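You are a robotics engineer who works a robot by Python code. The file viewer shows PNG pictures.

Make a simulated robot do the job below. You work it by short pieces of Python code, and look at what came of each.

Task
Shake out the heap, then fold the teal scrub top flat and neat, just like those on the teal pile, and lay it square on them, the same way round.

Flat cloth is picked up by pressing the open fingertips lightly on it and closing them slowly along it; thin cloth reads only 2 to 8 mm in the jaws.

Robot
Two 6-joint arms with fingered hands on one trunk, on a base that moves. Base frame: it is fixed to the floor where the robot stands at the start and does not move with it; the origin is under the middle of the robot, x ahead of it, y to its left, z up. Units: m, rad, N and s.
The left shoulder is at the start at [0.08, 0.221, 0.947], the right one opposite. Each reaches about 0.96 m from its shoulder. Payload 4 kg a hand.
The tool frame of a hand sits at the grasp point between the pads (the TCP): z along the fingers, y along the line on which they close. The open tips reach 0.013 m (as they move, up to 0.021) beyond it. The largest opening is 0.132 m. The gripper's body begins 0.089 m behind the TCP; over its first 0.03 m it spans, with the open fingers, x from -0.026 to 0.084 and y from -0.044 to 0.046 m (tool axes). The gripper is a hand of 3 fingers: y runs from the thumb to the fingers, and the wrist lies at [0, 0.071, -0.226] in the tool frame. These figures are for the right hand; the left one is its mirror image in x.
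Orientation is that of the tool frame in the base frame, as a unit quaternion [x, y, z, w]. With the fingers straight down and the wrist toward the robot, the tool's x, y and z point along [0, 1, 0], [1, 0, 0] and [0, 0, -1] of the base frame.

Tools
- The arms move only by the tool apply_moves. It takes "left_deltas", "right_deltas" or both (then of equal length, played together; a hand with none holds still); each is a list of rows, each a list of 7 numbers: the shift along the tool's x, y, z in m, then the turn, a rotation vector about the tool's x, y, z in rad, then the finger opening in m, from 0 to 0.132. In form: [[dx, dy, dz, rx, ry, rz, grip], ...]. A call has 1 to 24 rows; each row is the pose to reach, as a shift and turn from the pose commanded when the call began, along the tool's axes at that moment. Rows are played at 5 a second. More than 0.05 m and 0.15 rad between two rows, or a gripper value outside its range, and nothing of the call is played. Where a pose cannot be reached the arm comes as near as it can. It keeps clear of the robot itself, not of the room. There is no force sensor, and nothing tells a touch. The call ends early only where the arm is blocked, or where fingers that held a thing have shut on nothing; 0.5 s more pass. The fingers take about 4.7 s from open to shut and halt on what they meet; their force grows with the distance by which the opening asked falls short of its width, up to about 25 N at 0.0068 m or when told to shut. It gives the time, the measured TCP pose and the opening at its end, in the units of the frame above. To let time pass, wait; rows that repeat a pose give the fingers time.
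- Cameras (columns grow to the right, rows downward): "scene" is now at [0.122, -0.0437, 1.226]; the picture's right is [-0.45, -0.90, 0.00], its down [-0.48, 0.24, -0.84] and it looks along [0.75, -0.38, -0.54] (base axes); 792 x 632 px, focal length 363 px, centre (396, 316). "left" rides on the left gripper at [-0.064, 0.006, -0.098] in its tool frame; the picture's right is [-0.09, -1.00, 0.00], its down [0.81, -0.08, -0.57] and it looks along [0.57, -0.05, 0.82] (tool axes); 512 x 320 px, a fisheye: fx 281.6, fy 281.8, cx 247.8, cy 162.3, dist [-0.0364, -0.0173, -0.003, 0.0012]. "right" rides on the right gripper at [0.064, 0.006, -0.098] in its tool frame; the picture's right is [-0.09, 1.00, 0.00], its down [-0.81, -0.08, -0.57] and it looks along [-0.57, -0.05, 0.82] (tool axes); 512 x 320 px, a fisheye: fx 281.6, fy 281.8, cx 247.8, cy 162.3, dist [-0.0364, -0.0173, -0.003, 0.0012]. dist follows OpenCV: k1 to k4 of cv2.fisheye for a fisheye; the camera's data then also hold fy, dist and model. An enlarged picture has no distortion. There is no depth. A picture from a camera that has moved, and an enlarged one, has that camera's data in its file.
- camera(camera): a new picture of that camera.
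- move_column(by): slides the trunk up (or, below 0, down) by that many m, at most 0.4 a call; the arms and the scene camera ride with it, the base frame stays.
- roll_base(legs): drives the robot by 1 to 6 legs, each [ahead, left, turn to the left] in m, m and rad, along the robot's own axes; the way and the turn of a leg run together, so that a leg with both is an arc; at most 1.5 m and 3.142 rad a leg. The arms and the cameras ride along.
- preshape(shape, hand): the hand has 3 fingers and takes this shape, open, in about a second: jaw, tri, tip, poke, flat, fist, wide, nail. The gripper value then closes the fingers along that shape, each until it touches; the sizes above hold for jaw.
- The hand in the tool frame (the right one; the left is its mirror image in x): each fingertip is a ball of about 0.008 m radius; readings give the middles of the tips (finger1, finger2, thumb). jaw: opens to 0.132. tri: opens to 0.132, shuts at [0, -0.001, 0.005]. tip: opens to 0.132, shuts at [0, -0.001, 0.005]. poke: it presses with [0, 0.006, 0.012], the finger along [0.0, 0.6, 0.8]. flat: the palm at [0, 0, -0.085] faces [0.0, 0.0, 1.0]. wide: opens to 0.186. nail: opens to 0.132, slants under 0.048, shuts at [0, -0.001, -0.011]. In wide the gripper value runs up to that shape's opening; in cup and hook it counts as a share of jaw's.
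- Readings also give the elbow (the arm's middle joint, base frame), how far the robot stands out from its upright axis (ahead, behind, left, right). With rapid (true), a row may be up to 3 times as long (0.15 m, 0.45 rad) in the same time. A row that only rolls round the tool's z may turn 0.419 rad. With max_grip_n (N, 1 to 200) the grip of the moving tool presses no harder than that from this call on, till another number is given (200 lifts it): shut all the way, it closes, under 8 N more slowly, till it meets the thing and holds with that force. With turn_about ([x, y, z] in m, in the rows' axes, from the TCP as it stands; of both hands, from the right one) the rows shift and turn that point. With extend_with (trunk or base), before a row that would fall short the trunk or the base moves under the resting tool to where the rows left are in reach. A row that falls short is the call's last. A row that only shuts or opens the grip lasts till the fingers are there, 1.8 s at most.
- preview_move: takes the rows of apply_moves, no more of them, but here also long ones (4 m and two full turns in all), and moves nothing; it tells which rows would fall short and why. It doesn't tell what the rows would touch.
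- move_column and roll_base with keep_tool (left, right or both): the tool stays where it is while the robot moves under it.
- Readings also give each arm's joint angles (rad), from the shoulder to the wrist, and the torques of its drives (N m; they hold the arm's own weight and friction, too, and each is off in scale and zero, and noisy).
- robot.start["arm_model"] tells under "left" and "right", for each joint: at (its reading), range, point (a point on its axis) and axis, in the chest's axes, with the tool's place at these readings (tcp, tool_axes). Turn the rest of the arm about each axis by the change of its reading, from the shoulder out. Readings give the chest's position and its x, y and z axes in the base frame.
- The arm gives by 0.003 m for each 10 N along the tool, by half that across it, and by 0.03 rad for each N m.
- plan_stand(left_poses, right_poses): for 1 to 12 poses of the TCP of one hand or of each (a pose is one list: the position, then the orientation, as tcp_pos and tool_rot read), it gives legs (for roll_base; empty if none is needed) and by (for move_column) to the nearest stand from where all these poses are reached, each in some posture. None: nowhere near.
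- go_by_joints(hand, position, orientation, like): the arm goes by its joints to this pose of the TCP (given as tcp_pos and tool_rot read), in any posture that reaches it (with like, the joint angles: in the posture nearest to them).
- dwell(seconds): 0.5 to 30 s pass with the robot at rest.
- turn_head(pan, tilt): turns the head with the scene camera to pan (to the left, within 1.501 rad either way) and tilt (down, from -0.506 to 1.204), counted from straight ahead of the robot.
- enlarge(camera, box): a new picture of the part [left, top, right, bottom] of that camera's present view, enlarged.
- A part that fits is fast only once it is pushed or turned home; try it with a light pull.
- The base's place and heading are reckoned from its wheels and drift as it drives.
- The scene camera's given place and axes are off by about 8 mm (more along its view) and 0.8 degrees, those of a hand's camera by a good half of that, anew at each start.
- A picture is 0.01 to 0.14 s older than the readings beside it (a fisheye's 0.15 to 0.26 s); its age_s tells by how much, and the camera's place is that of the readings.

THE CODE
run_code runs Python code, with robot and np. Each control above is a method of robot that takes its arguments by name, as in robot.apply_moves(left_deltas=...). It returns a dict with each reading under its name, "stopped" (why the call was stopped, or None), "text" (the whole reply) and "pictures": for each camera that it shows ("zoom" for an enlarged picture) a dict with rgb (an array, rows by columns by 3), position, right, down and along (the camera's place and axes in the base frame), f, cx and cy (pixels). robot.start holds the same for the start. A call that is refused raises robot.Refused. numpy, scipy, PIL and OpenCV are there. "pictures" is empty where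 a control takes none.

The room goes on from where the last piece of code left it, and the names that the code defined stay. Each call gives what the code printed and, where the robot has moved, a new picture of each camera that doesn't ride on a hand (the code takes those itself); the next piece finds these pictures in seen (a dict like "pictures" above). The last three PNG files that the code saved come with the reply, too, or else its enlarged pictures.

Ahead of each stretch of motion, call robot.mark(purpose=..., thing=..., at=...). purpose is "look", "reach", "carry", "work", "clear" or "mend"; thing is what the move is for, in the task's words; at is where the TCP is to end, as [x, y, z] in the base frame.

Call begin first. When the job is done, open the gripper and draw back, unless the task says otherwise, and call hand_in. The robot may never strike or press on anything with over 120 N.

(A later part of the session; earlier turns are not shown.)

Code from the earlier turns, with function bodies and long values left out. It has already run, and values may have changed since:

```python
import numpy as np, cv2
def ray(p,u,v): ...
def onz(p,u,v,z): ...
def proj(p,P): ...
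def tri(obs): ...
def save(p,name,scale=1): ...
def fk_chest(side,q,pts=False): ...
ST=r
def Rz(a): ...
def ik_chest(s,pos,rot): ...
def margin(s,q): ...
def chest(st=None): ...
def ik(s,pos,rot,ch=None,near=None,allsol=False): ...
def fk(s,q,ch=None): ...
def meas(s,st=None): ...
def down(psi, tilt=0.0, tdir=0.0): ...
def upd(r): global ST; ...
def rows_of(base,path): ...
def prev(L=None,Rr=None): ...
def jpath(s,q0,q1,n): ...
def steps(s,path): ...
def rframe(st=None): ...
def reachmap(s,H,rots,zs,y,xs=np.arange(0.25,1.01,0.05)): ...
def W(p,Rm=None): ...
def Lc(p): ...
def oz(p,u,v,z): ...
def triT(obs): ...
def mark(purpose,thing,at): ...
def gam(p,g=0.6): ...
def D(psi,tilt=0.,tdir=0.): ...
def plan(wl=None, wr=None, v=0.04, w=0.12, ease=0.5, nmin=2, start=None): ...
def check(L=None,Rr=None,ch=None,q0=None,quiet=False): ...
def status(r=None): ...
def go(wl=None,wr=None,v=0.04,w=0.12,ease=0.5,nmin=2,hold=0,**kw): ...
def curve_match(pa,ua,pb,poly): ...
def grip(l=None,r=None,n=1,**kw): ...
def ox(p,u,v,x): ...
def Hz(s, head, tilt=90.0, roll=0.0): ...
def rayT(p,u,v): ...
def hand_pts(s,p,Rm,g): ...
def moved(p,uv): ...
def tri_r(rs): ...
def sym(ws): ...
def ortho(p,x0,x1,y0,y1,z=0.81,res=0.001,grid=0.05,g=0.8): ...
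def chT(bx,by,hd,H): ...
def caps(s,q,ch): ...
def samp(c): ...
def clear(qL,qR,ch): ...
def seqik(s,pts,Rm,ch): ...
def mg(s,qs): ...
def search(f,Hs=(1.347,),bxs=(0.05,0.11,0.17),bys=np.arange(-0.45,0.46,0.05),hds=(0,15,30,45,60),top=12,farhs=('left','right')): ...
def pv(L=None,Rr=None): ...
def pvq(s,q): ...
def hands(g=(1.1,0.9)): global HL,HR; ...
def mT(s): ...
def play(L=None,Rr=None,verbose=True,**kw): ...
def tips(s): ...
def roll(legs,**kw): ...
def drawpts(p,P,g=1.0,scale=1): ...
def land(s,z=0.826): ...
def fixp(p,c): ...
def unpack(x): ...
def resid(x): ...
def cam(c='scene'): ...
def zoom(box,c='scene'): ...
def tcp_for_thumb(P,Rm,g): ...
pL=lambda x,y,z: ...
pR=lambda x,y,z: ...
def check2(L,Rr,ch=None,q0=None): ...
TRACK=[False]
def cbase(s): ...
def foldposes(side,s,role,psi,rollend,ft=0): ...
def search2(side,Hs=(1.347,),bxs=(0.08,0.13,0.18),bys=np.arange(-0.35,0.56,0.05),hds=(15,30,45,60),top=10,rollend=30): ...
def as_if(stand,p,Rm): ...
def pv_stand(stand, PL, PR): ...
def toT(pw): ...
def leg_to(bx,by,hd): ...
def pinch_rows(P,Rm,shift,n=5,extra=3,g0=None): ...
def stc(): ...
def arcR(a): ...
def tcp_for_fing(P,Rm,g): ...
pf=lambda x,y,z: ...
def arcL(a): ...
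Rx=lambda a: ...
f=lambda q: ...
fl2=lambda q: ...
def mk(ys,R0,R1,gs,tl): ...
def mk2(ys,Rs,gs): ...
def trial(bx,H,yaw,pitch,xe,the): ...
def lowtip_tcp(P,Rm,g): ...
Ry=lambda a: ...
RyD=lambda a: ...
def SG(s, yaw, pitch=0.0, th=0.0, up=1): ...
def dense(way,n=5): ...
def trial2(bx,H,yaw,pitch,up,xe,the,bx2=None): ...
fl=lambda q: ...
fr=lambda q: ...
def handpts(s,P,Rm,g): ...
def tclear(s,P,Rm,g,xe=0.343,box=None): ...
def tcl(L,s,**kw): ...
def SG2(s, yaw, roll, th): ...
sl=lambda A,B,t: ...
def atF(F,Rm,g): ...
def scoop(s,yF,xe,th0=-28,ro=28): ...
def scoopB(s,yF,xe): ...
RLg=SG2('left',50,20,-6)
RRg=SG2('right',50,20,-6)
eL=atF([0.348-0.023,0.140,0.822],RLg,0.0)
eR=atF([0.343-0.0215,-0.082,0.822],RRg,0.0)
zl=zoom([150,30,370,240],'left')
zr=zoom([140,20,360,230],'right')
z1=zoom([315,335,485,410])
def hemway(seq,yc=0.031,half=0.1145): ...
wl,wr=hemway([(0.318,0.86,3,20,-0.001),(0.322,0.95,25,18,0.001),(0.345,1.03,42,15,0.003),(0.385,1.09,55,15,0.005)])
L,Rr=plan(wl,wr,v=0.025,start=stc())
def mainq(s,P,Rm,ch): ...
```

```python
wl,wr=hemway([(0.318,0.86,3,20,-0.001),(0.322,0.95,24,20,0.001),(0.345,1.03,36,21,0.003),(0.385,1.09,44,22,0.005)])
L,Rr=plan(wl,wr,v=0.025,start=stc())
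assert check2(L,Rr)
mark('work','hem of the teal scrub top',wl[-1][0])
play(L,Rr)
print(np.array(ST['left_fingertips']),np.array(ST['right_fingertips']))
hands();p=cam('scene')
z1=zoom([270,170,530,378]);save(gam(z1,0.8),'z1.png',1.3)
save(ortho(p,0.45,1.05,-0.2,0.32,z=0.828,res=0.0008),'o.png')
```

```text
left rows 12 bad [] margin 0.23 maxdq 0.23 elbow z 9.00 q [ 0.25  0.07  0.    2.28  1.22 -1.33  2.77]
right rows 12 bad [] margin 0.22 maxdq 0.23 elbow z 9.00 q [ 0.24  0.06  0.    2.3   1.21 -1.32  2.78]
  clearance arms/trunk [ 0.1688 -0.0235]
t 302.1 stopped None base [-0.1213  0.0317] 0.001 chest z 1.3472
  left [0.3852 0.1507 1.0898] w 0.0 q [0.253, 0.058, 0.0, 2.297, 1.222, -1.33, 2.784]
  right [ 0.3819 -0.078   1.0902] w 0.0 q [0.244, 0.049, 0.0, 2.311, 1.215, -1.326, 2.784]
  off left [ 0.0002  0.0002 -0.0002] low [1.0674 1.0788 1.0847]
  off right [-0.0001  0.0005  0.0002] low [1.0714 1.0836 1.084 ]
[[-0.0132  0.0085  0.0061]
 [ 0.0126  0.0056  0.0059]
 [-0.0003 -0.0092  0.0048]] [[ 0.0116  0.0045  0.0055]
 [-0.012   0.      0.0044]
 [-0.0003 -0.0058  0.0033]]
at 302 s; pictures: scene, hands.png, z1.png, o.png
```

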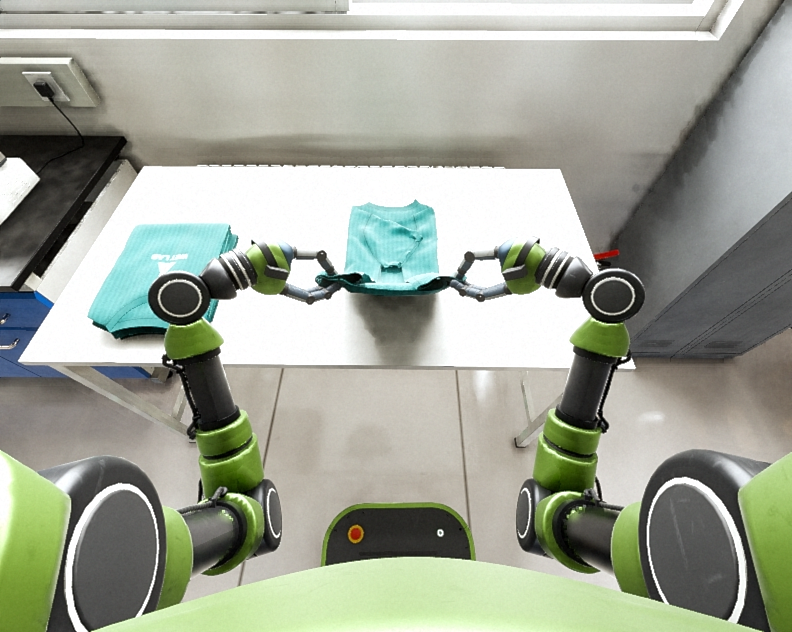

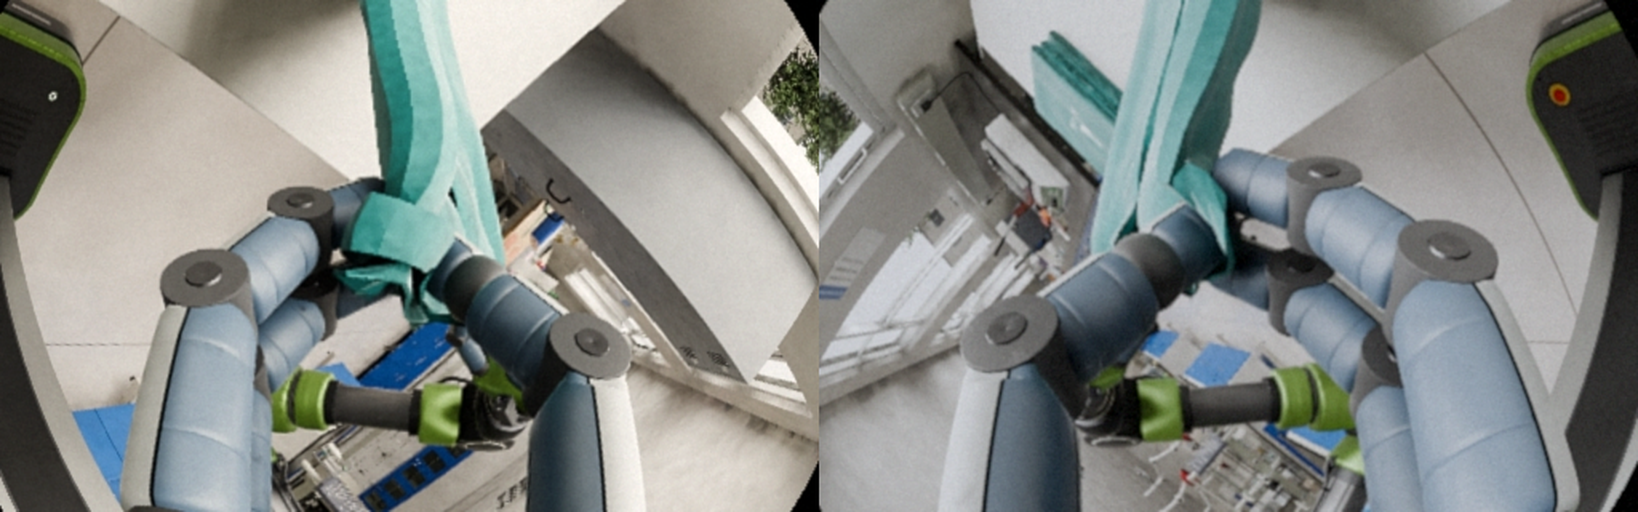

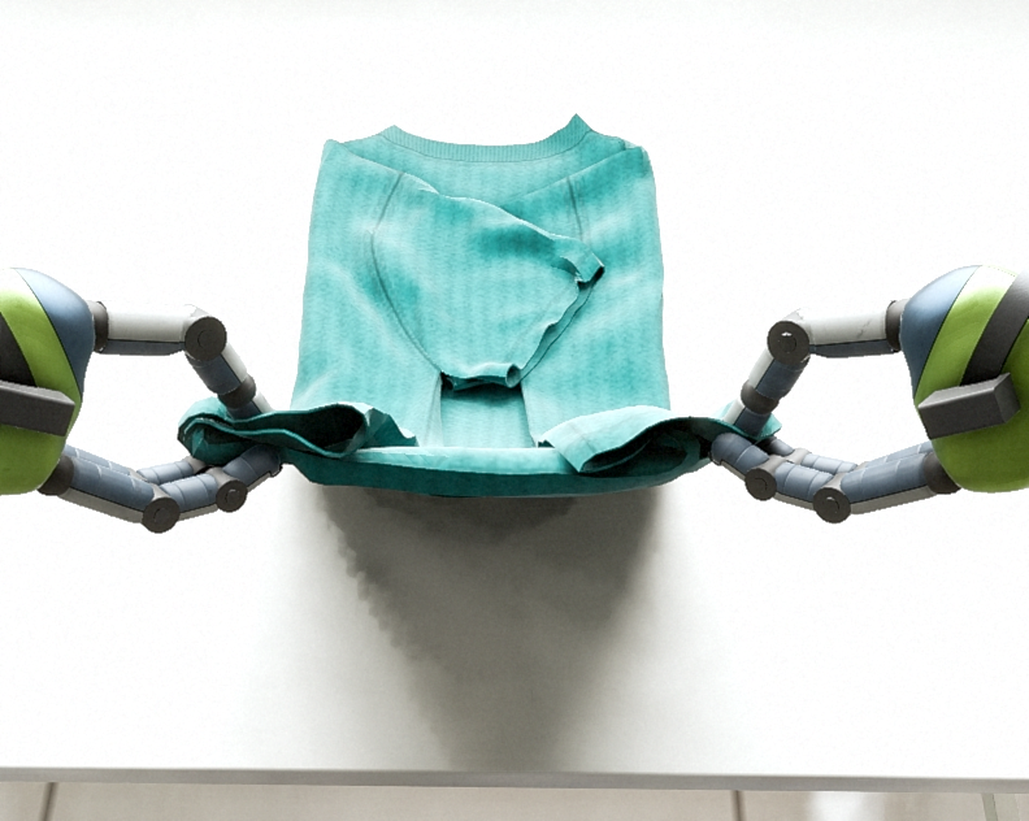

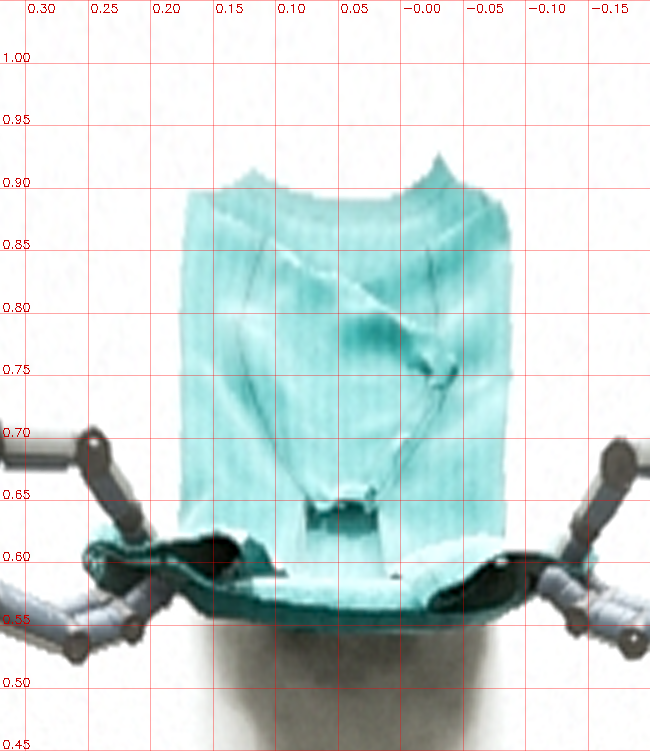

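```python
st=(0.155,0.04,0.)
ch=chT(*st,1.347)
for x,z,th,ro in ((0.74,1.05,52,22),(0.82,0.96,72,22),(0.862,0.88,84,18),(0.87,0.855,88,15),(0.90,0.85,88,15)):
    q=mainq('left',[x,0.158,z],SG2('left',50,ro,th),ch);print(x,z,th,None if q is None else np.round(q,2),tclear('left',[x,0.158,z],SG2('left',50,ro,th),0.02))
mark('work','hem of the teal scrub top',[0.66,0.158,1.09])
roll([leg_to(*st)]);TRACK[0]=False
hands();p=cam('scene')
z1=zoom([270,170,530,378]);save(gam(z1,0.8),'z1.png',1.3)
save(ortho(p,0.45,1.05,-0.2,0.32,z=0.828,res=0.0008),'o.png')
```

```text
0.74 1.05 52 [ 0.2   0.24  0.    1.96  1.17 -1.31  2.77] (0.1998, 12)
0.82 0.96 72 [ 0.15  0.49  0.    1.37  1.09 -1.3   2.78] (0.1125, 12)
0.862 0.88 84 [ 0.14  0.69  0.    0.82  1.1  -1.16  2.68] (0.035, 12)
0.87 0.855 88 [ 0.13  0.76  0.    0.61  1.11 -1.08  2.64] (0.011, 12)
0.9 0.85 88 None (0.006, 12)
t 304.9 stopped None base [0.1606 0.0421] 0.003 chest z 1.3472
  left [0.6674 0.1601 1.0892] w 0.0 q [0.253, 0.058, 0.0, 2.297, 1.222, -1.33, 2.782]
  right [ 0.6637 -0.0688  1.0895] w 0.0 q [0.241, 0.052, 0.0, 2.313, 1.204, -1.332, 2.789]
at 306 s; pictures: scene, hands.png, z1.png, o.png
```

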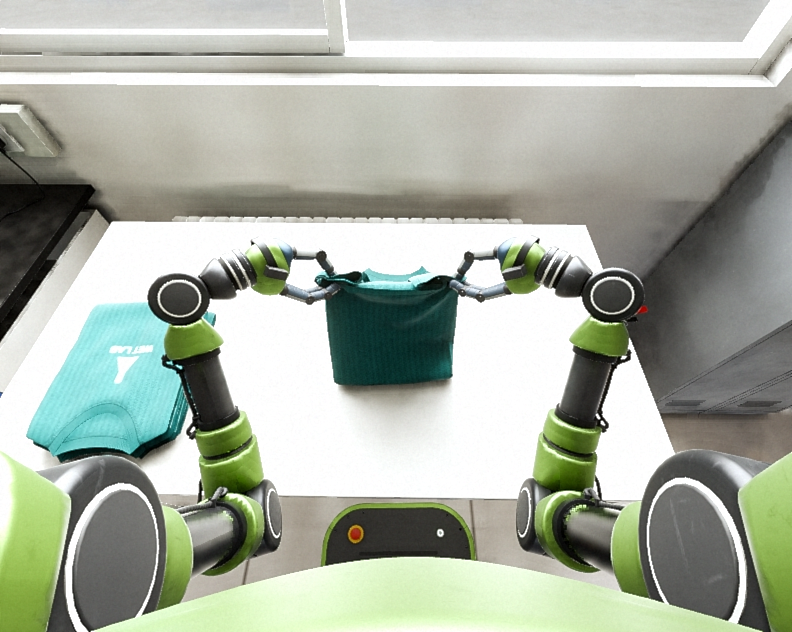

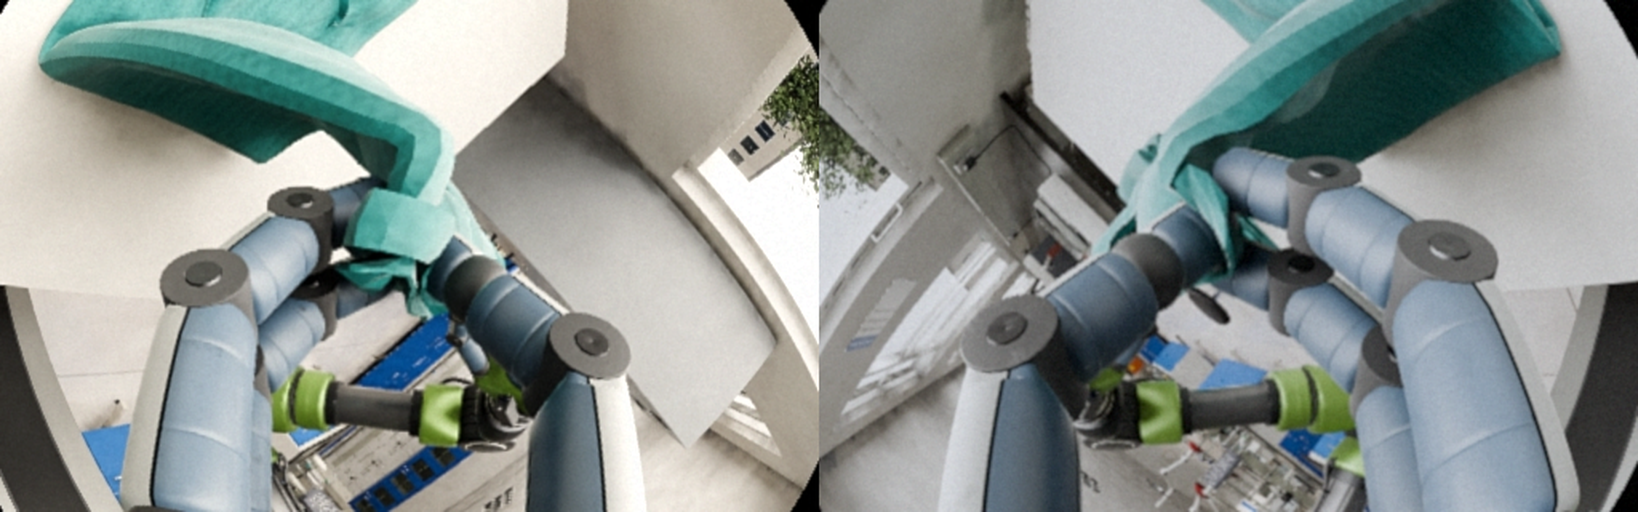

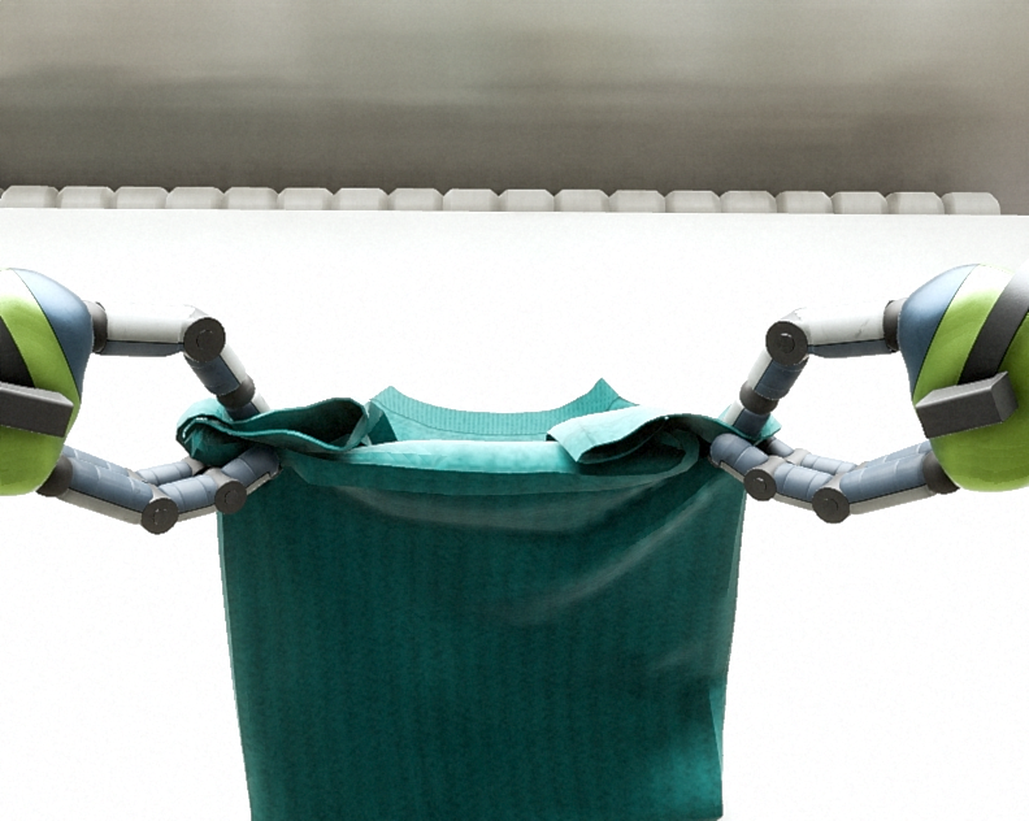

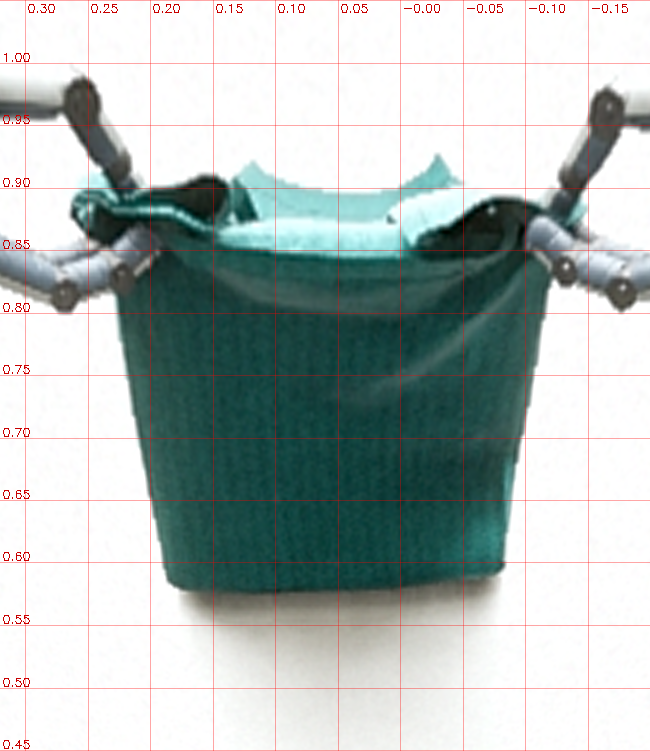

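```python
wl,wr=hemway([(0.745,1.04,54,22,0.0),(0.81,0.965,72,22,0.0),(0.842,0.905,82,19,0.0)],yc=0.0445,half=0.1195)
wr=[(np.array(a[0])+[0.002,0,0],a[1],a[2]) for a in wr]
L,Rr=plan(wl,wr,v=0.025)
assert check2(L,Rr)
mark('work','hem of the teal scrub top',wl[-1][0])
play(L,Rr);TRACK[0]=True
print(np.array(ST['left_fingertips']),np.array(ST['right_fingertips']))
hands();p=cam('scene')
z1=zoom([290,225,500,400]);save(gam(z1,0.8),'z1.png',1.3)
save(ortho(p,0.45,1.05,-0.2,0.32,z=0.828,res=0.0008),'o.png')
```

```text
left rows 12 bad [] margin 0.19 maxdq 0.13 elbow z 0.98 q [ 0.15  0.56  0.    1.1   1.06 -1.24  2.79]
right rows 12 bad [] margin 0.18 maxdq 0.13 elbow z 0.98 q [ 0.15  0.56  0.    1.11  1.06 -1.24  2.79]
  clearance arms/trunk [0.1734 0.0396]
t 309.2 stopped None base [0.1606 0.0421] 0.003 chest z 1.3472
  left [0.8408 0.1638 0.9051] w 0.0 q [0.15, 0.55, 0.0, 1.138, 1.058, -1.253, 2.803]
  right [ 0.8404 -0.0748  0.9055] w 0.0 q [0.147, 0.548, 0.0, 1.143, 1.058, -1.251, 2.803]
  off left [-0.0012 -0.0002  0.0001] low [0.8823 0.9016 0.8955]
  off right [-0.0006  0.0002  0.0005] low [0.8847 0.9033 0.8963]
[[-0.0132  0.0085  0.0061]
 [ 0.0126  0.0056  0.0059]
 [ 0.0006 -0.0085  0.0047]] [[ 0.0116  0.0045  0.0055]
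 [-0.012   0.      0.0044]
 [-0.0003 -0.0058  0.0033]]
at 309 s; pictures: scene, hands.png, z1.png, o.png
```

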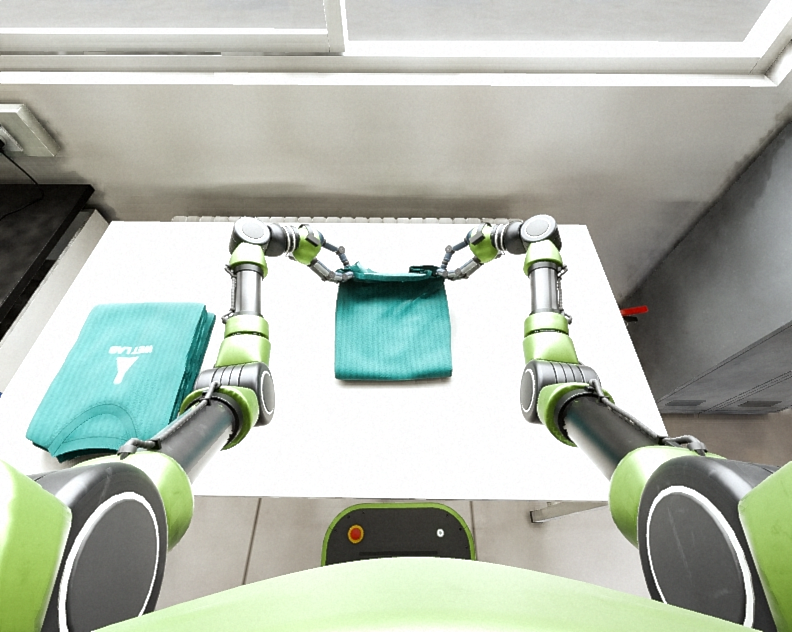

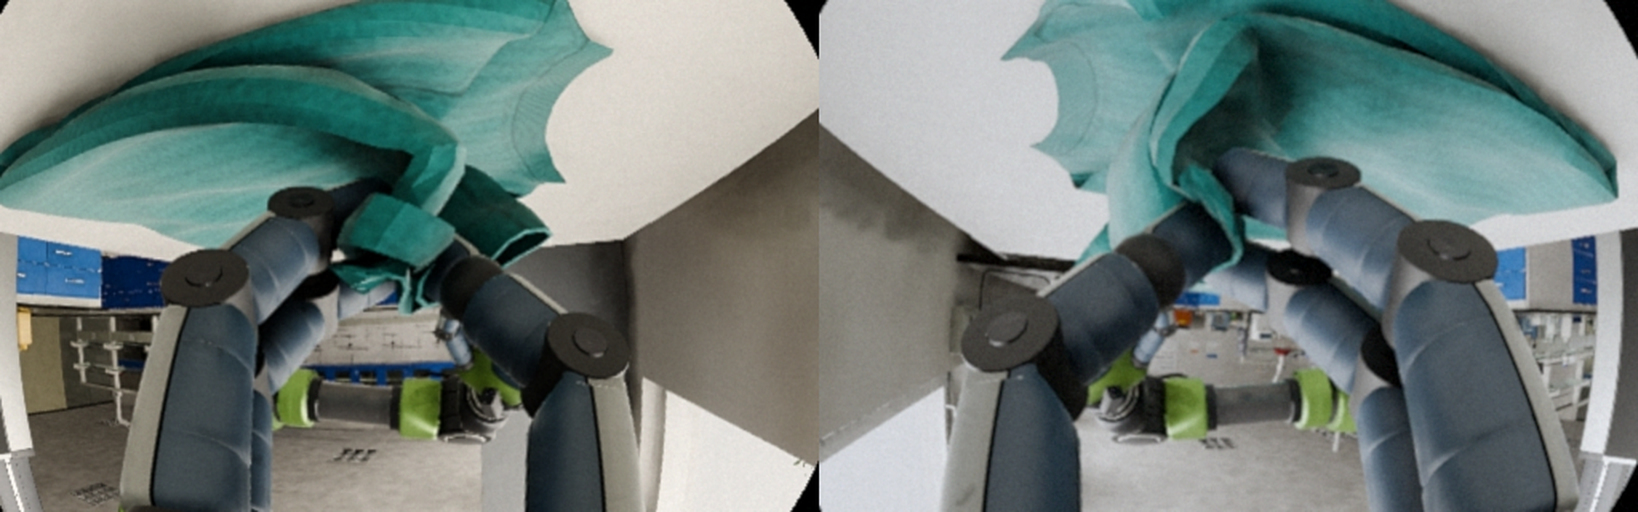

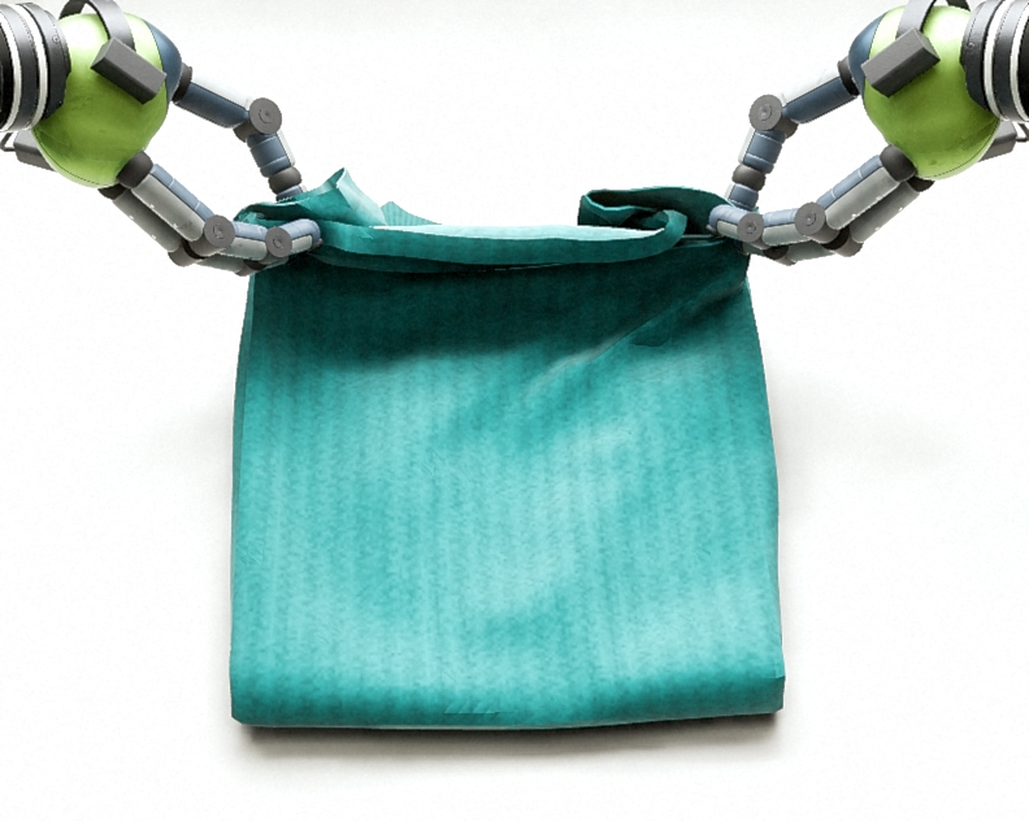

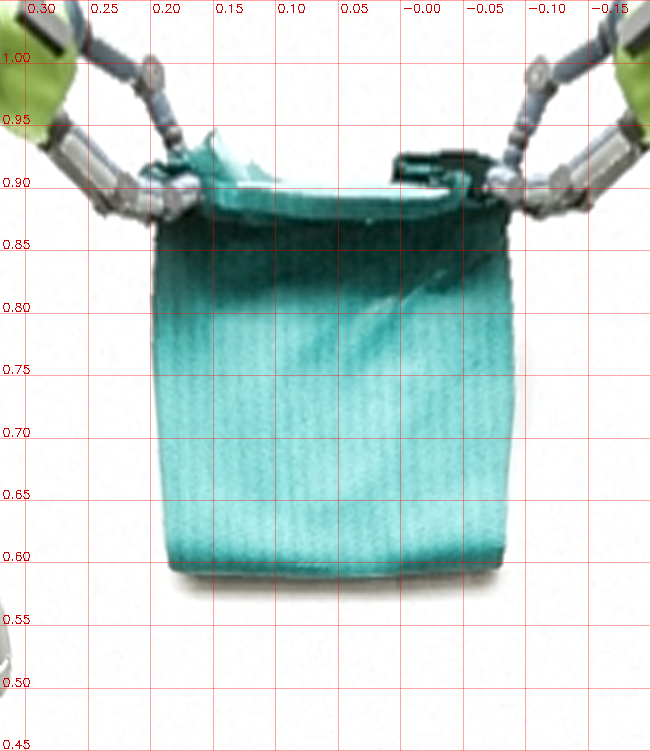

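```python
seq=[(0.80,0.935,76,21,0),(0.70,1.025,56,22,0),(0.60,1.10,42,22,0),(0.545,1.135,35,22,0)]
wl,wr=hemway(seq,yc=0.042,half=0.118)
wr=[(np.array(a[0])+[0.002,0,0],a[1],a[2]) for a in wr]
L,Rr=plan(wl,wr,v=0.03,start=stc())
print(len(L),check2(L,Rr))
```

```text
left rows 13 bad [11, 12] margin 0.01 maxdq 0.17 elbow z 0.97 q [ 0.35 -0.13  0.    2.56  1.31 -1.38  2.76]
right rows 13 bad [11, 12] margin 0.01 maxdq 0.17 elbow z 0.97 q [ 0.36 -0.13  0.    2.55  1.32 -1.38  2.76]
  clearance arms/trunk [0.1781 0.0123]
13 False
at 309 s; pictures: none, as the robot has not moved
```

```python
seq=[(0.80,0.935,76,21,0),(0.70,1.02,56,22,0),(0.625,1.08,45,22,0),(0.603,1.085,42,22,0),(0.612,1.06,46,22,0)]
wl,wr=hemway(seq,yc=0.042,half=0.118)
wr=[(np.array(a[0])+[0.002,0,0],a[1],a[2]) for a in wr]
L,Rr=plan(wl,wr,v=0.028,start=stc())
assert check2(L,Rr)
mark('mend','half fold of the teal scrub top',wl[-1][0])
play(L,Rr)
hands();p=cam('scene')
z1=zoom([290,250,500,425]);save(gam(z1,0.7),'z1.png',1.2)
save(ortho(p,0.45,1.05,-0.2,0.32,z=0.84,res=0.0008),'o.png')
```

```text
left rows 13 bad [] margin 0.12 maxdq 0.15 elbow z 0.97 q [ 0.3  -0.11  0.    2.39  1.26 -1.35  2.72]
right rows 13 bad [] margin 0.12 maxdq 0.15 elbow z 0.97 q [ 0.31 -0.11  0.    2.39  1.27 -1.36  2.72]
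  clearance arms/trunk [0.178  0.0145]
t 312.4 stopped None base [0.1606 0.0421] 0.003 chest z 1.3472
  left [0.61   0.1602 1.0613] w 0.0 q [0.298, -0.113, 0.0, 2.4, 1.255, -1.36, 2.726]
  right [ 0.609  -0.0757  1.0611] w 0.0 q [0.311, -0.112, 0.0, 2.395, 1.269, -1.372, 2.721]
  off left [-0.002   0.0002  0.0013] low [1.0388 1.0506 1.0559]
  off right [-0.002   0.0003  0.0011] low [1.0421 1.0548 1.0548]
at 313 s; pictures: scene, hands.png, z1.png, o.png
```

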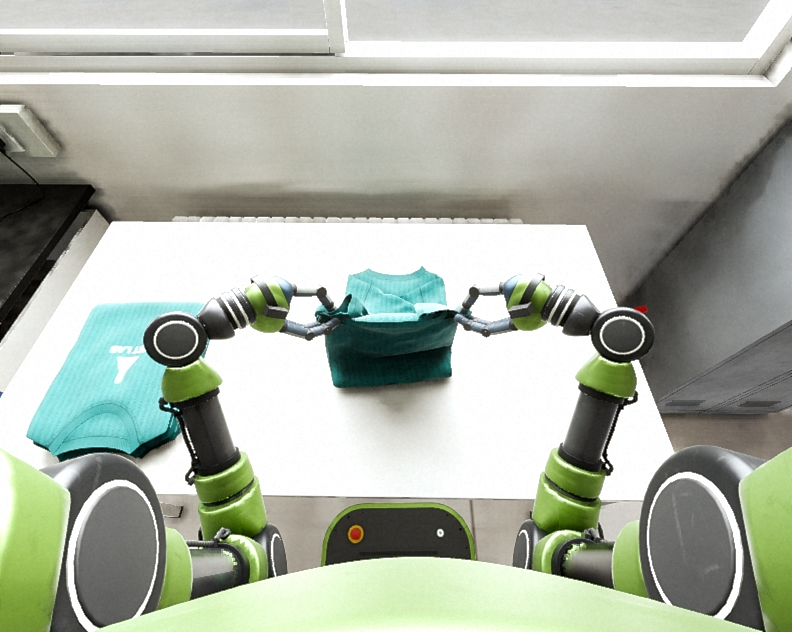

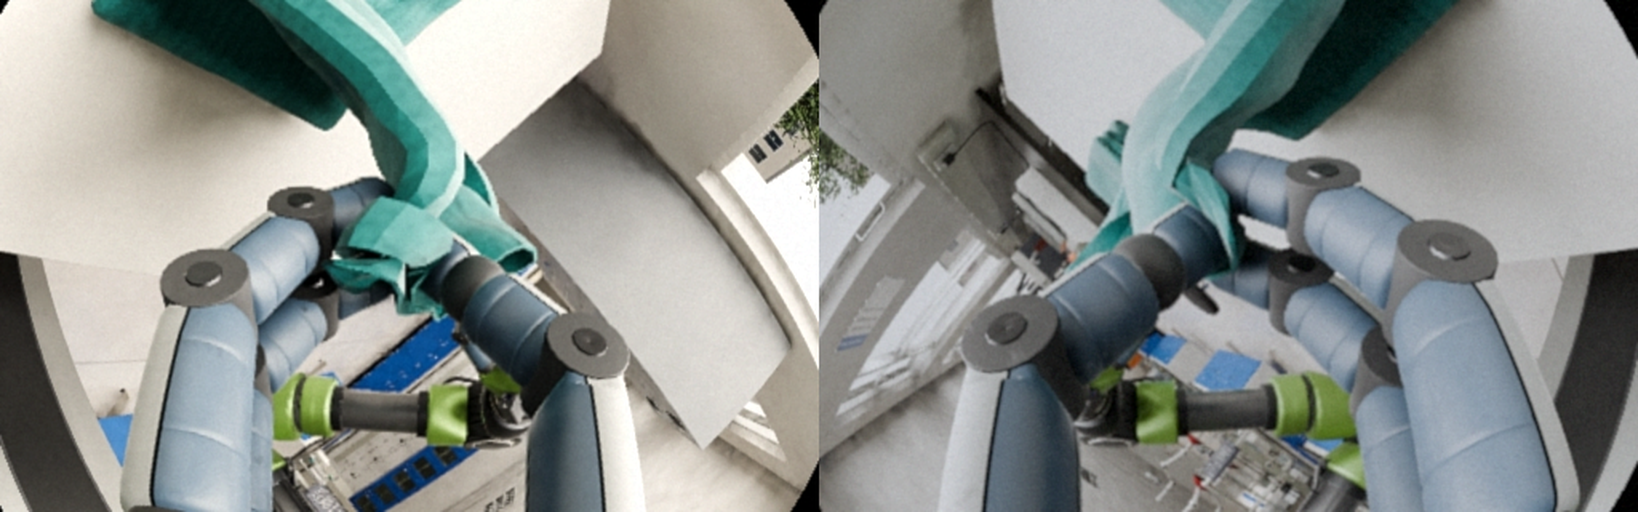

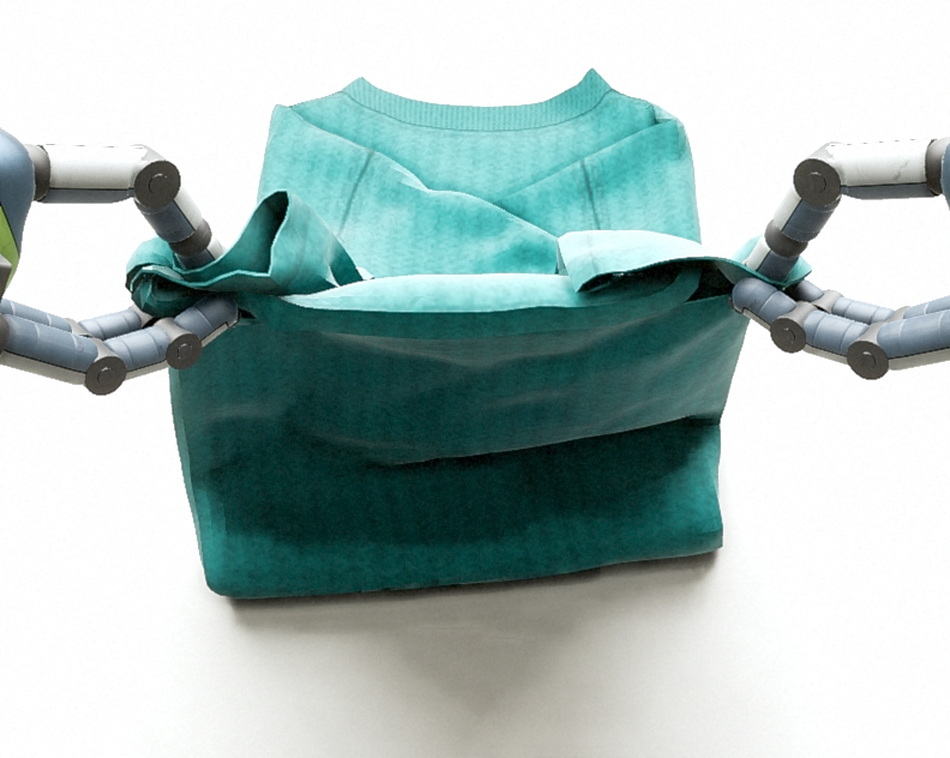

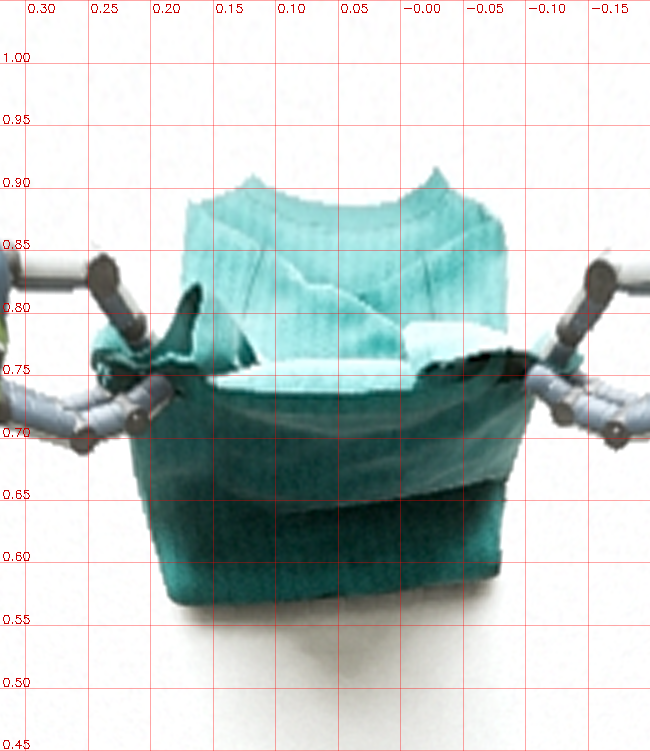

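```python
wl,wr=hemway([(0.61,1.105,42,22,0)],yc=0.043,half=0.117)
wr=[(np.array(a[0])+[0.002,0,0],a[1],a[2]) for a in wr]
L,Rr=plan(wl,wr,v=0.02,start=stc())
assert check2(L,Rr)
play(L,Rr,verbose=False)
roll([[-0.085,0,0]]);TRACK[0]=False
hands();p=cam('scene')
z1=zoom([290,230,500,405]);save(gam(z1,0.7),'z1.png',1.2)
save(ortho(p,0.45,1.05,-0.2,0.32,z=0.83,res=0.0008),'o.png')
```

```text
left rows 3 bad [] margin 0.10 maxdq 0.03 elbow z 0.97 q [ 0.3  -0.05  0.    2.46  1.26 -1.37  2.79]
right rows 3 bad [] margin 0.10 maxdq 0.03 elbow z 0.97 q [ 0.31 -0.05  0.    2.46  1.27 -1.37  2.79]
  clearance arms/trunk [0.1761 0.0168]
t 316.1 stopped None base [0.0712 0.0415] -0.003 chest z 1.3472
  left [0.5225 0.1601 1.1055] w 0.0 q [0.307, -0.058, 0.0, 2.477, 1.264, -1.372, 2.803]
  right [ 0.5218 -0.0731  1.1055] w 0.0 q [0.311, -0.052, 0.0, 2.477, 1.265, -1.381, 2.801]
at 317 s; pictures: scene, hands.png, z1.png, o.png
```

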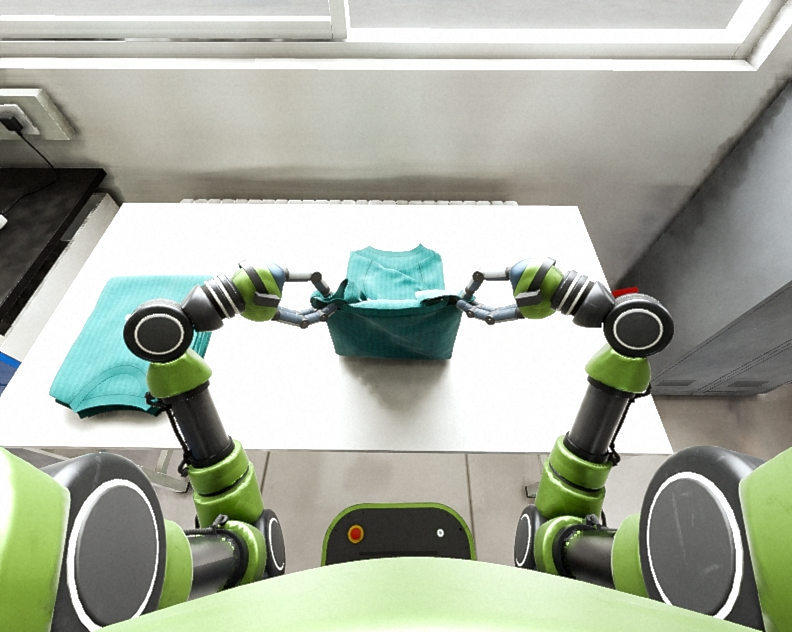

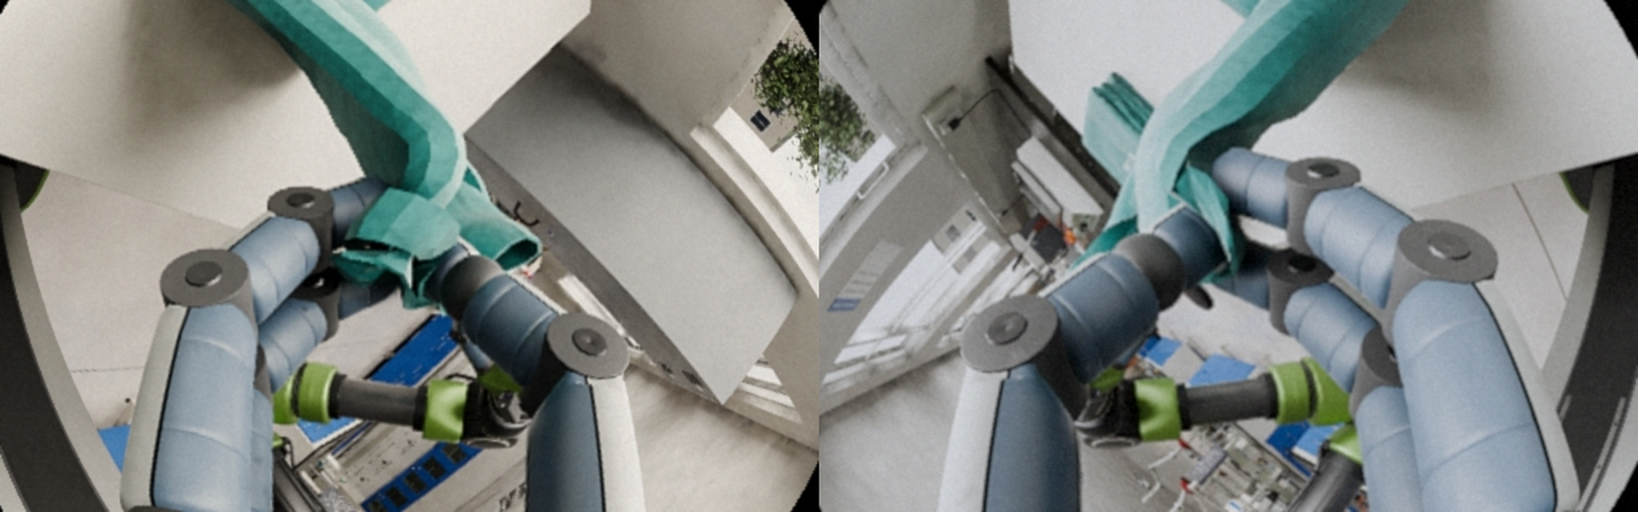

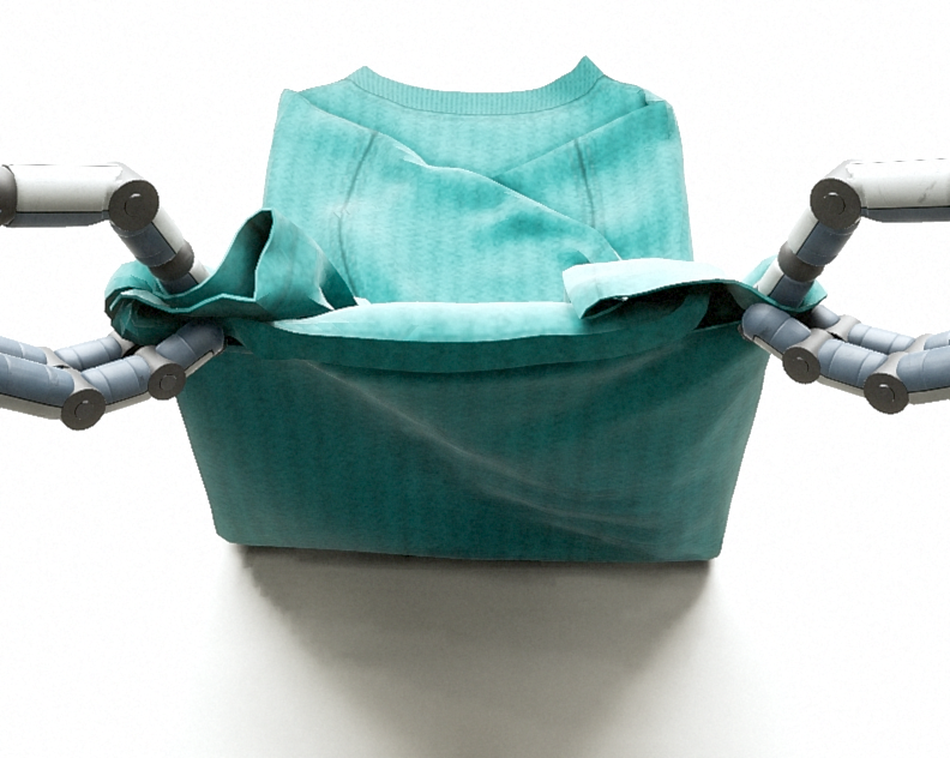

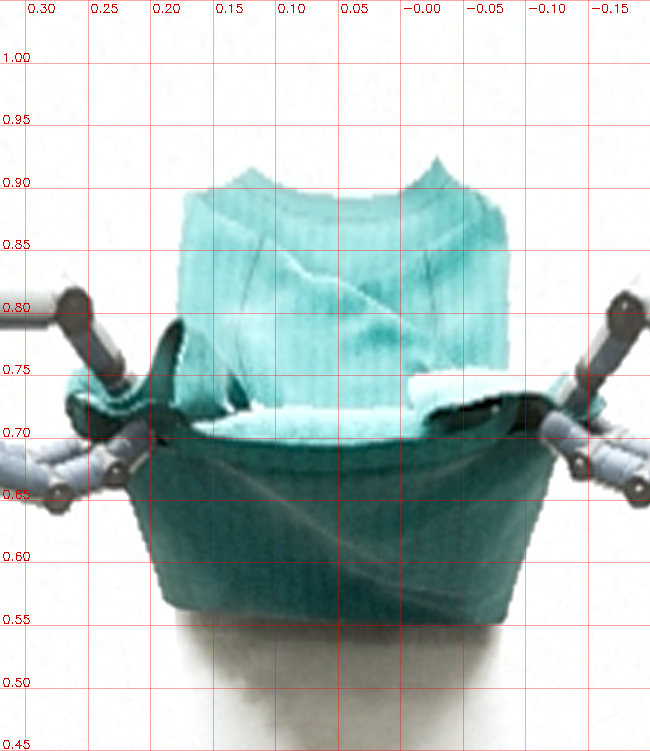

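```python
mark('work','hem of the teal scrub top',[0.83,0.16,0.885])
roll([[0.087,0,0]]);TRACK[0]=False
wl,wr=hemway([(0.67,1.05,50,22,0),(0.745,0.975,66,22,0),(0.80,0.915,79,20,0),(0.828,0.882,85,17,0)],yc=0.042,half=0.1175)
wr=[(np.array(a[0])+[0.002,0,0],a[1],a[2]) for a in wr]
L,Rr=plan(wl,wr,v=0.025)
assert check2(L,Rr)
play(L,Rr);TRACK[0]=True
hands();p=cam('scene')
z1=zoom([290,225,500,400]);save(gam(z1,0.8),'z1.png',1.3)
save(ortho(p,0.45,1.05,-0.2,0.32,z=0.835,res=0.0008),'o.png')
```

```text
t 319.2 stopped None base [0.161  0.0477] 0.004 chest z 1.3472
  left [0.6106 0.1601 1.106 ] w 0.0 q [0.307, -0.058, 0.0, 2.477, 1.264, -1.37, 2.803]
  right [ 0.6095 -0.073   1.1061] w 0.0 q [0.311, -0.054, 0.0, 2.477, 1.265, -1.381, 2.801]
left rows 13 bad [] margin 0.15 maxdq 0.14 elbow z 0.97 q [ 0.14  0.52  0.    1.11  1.04 -1.21  2.82]
right rows 13 bad [] margin 0.15 maxdq 0.14 elbow z 0.97 q [ 0.15  0.52  0.    1.11  1.05 -1.22  2.82]
  clearance arms/trunk [0.1757 0.0227]
t 322.5 stopped None base [0.161  0.0477] 0.004 chest z 1.3473
  left [0.8277 0.1598 0.8817] w 0.0 q [0.145, 0.506, 0.0, 1.147, 1.035, -1.23, 2.84]
  right [ 0.8272 -0.0756  0.8819] w 0.0 q [0.152, 0.504, 0.0, 1.147, 1.042, -1.236, 2.829]
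  off left [-0.0003  0.0003 -0.0003] low [0.8596 0.8793 0.8719]
  off right [ 0.0002 -0.0001 -0.0001] low [0.8612 0.8796 0.8724]
at 323 s; pictures: scene, hands.png, z1.png, o.png
```

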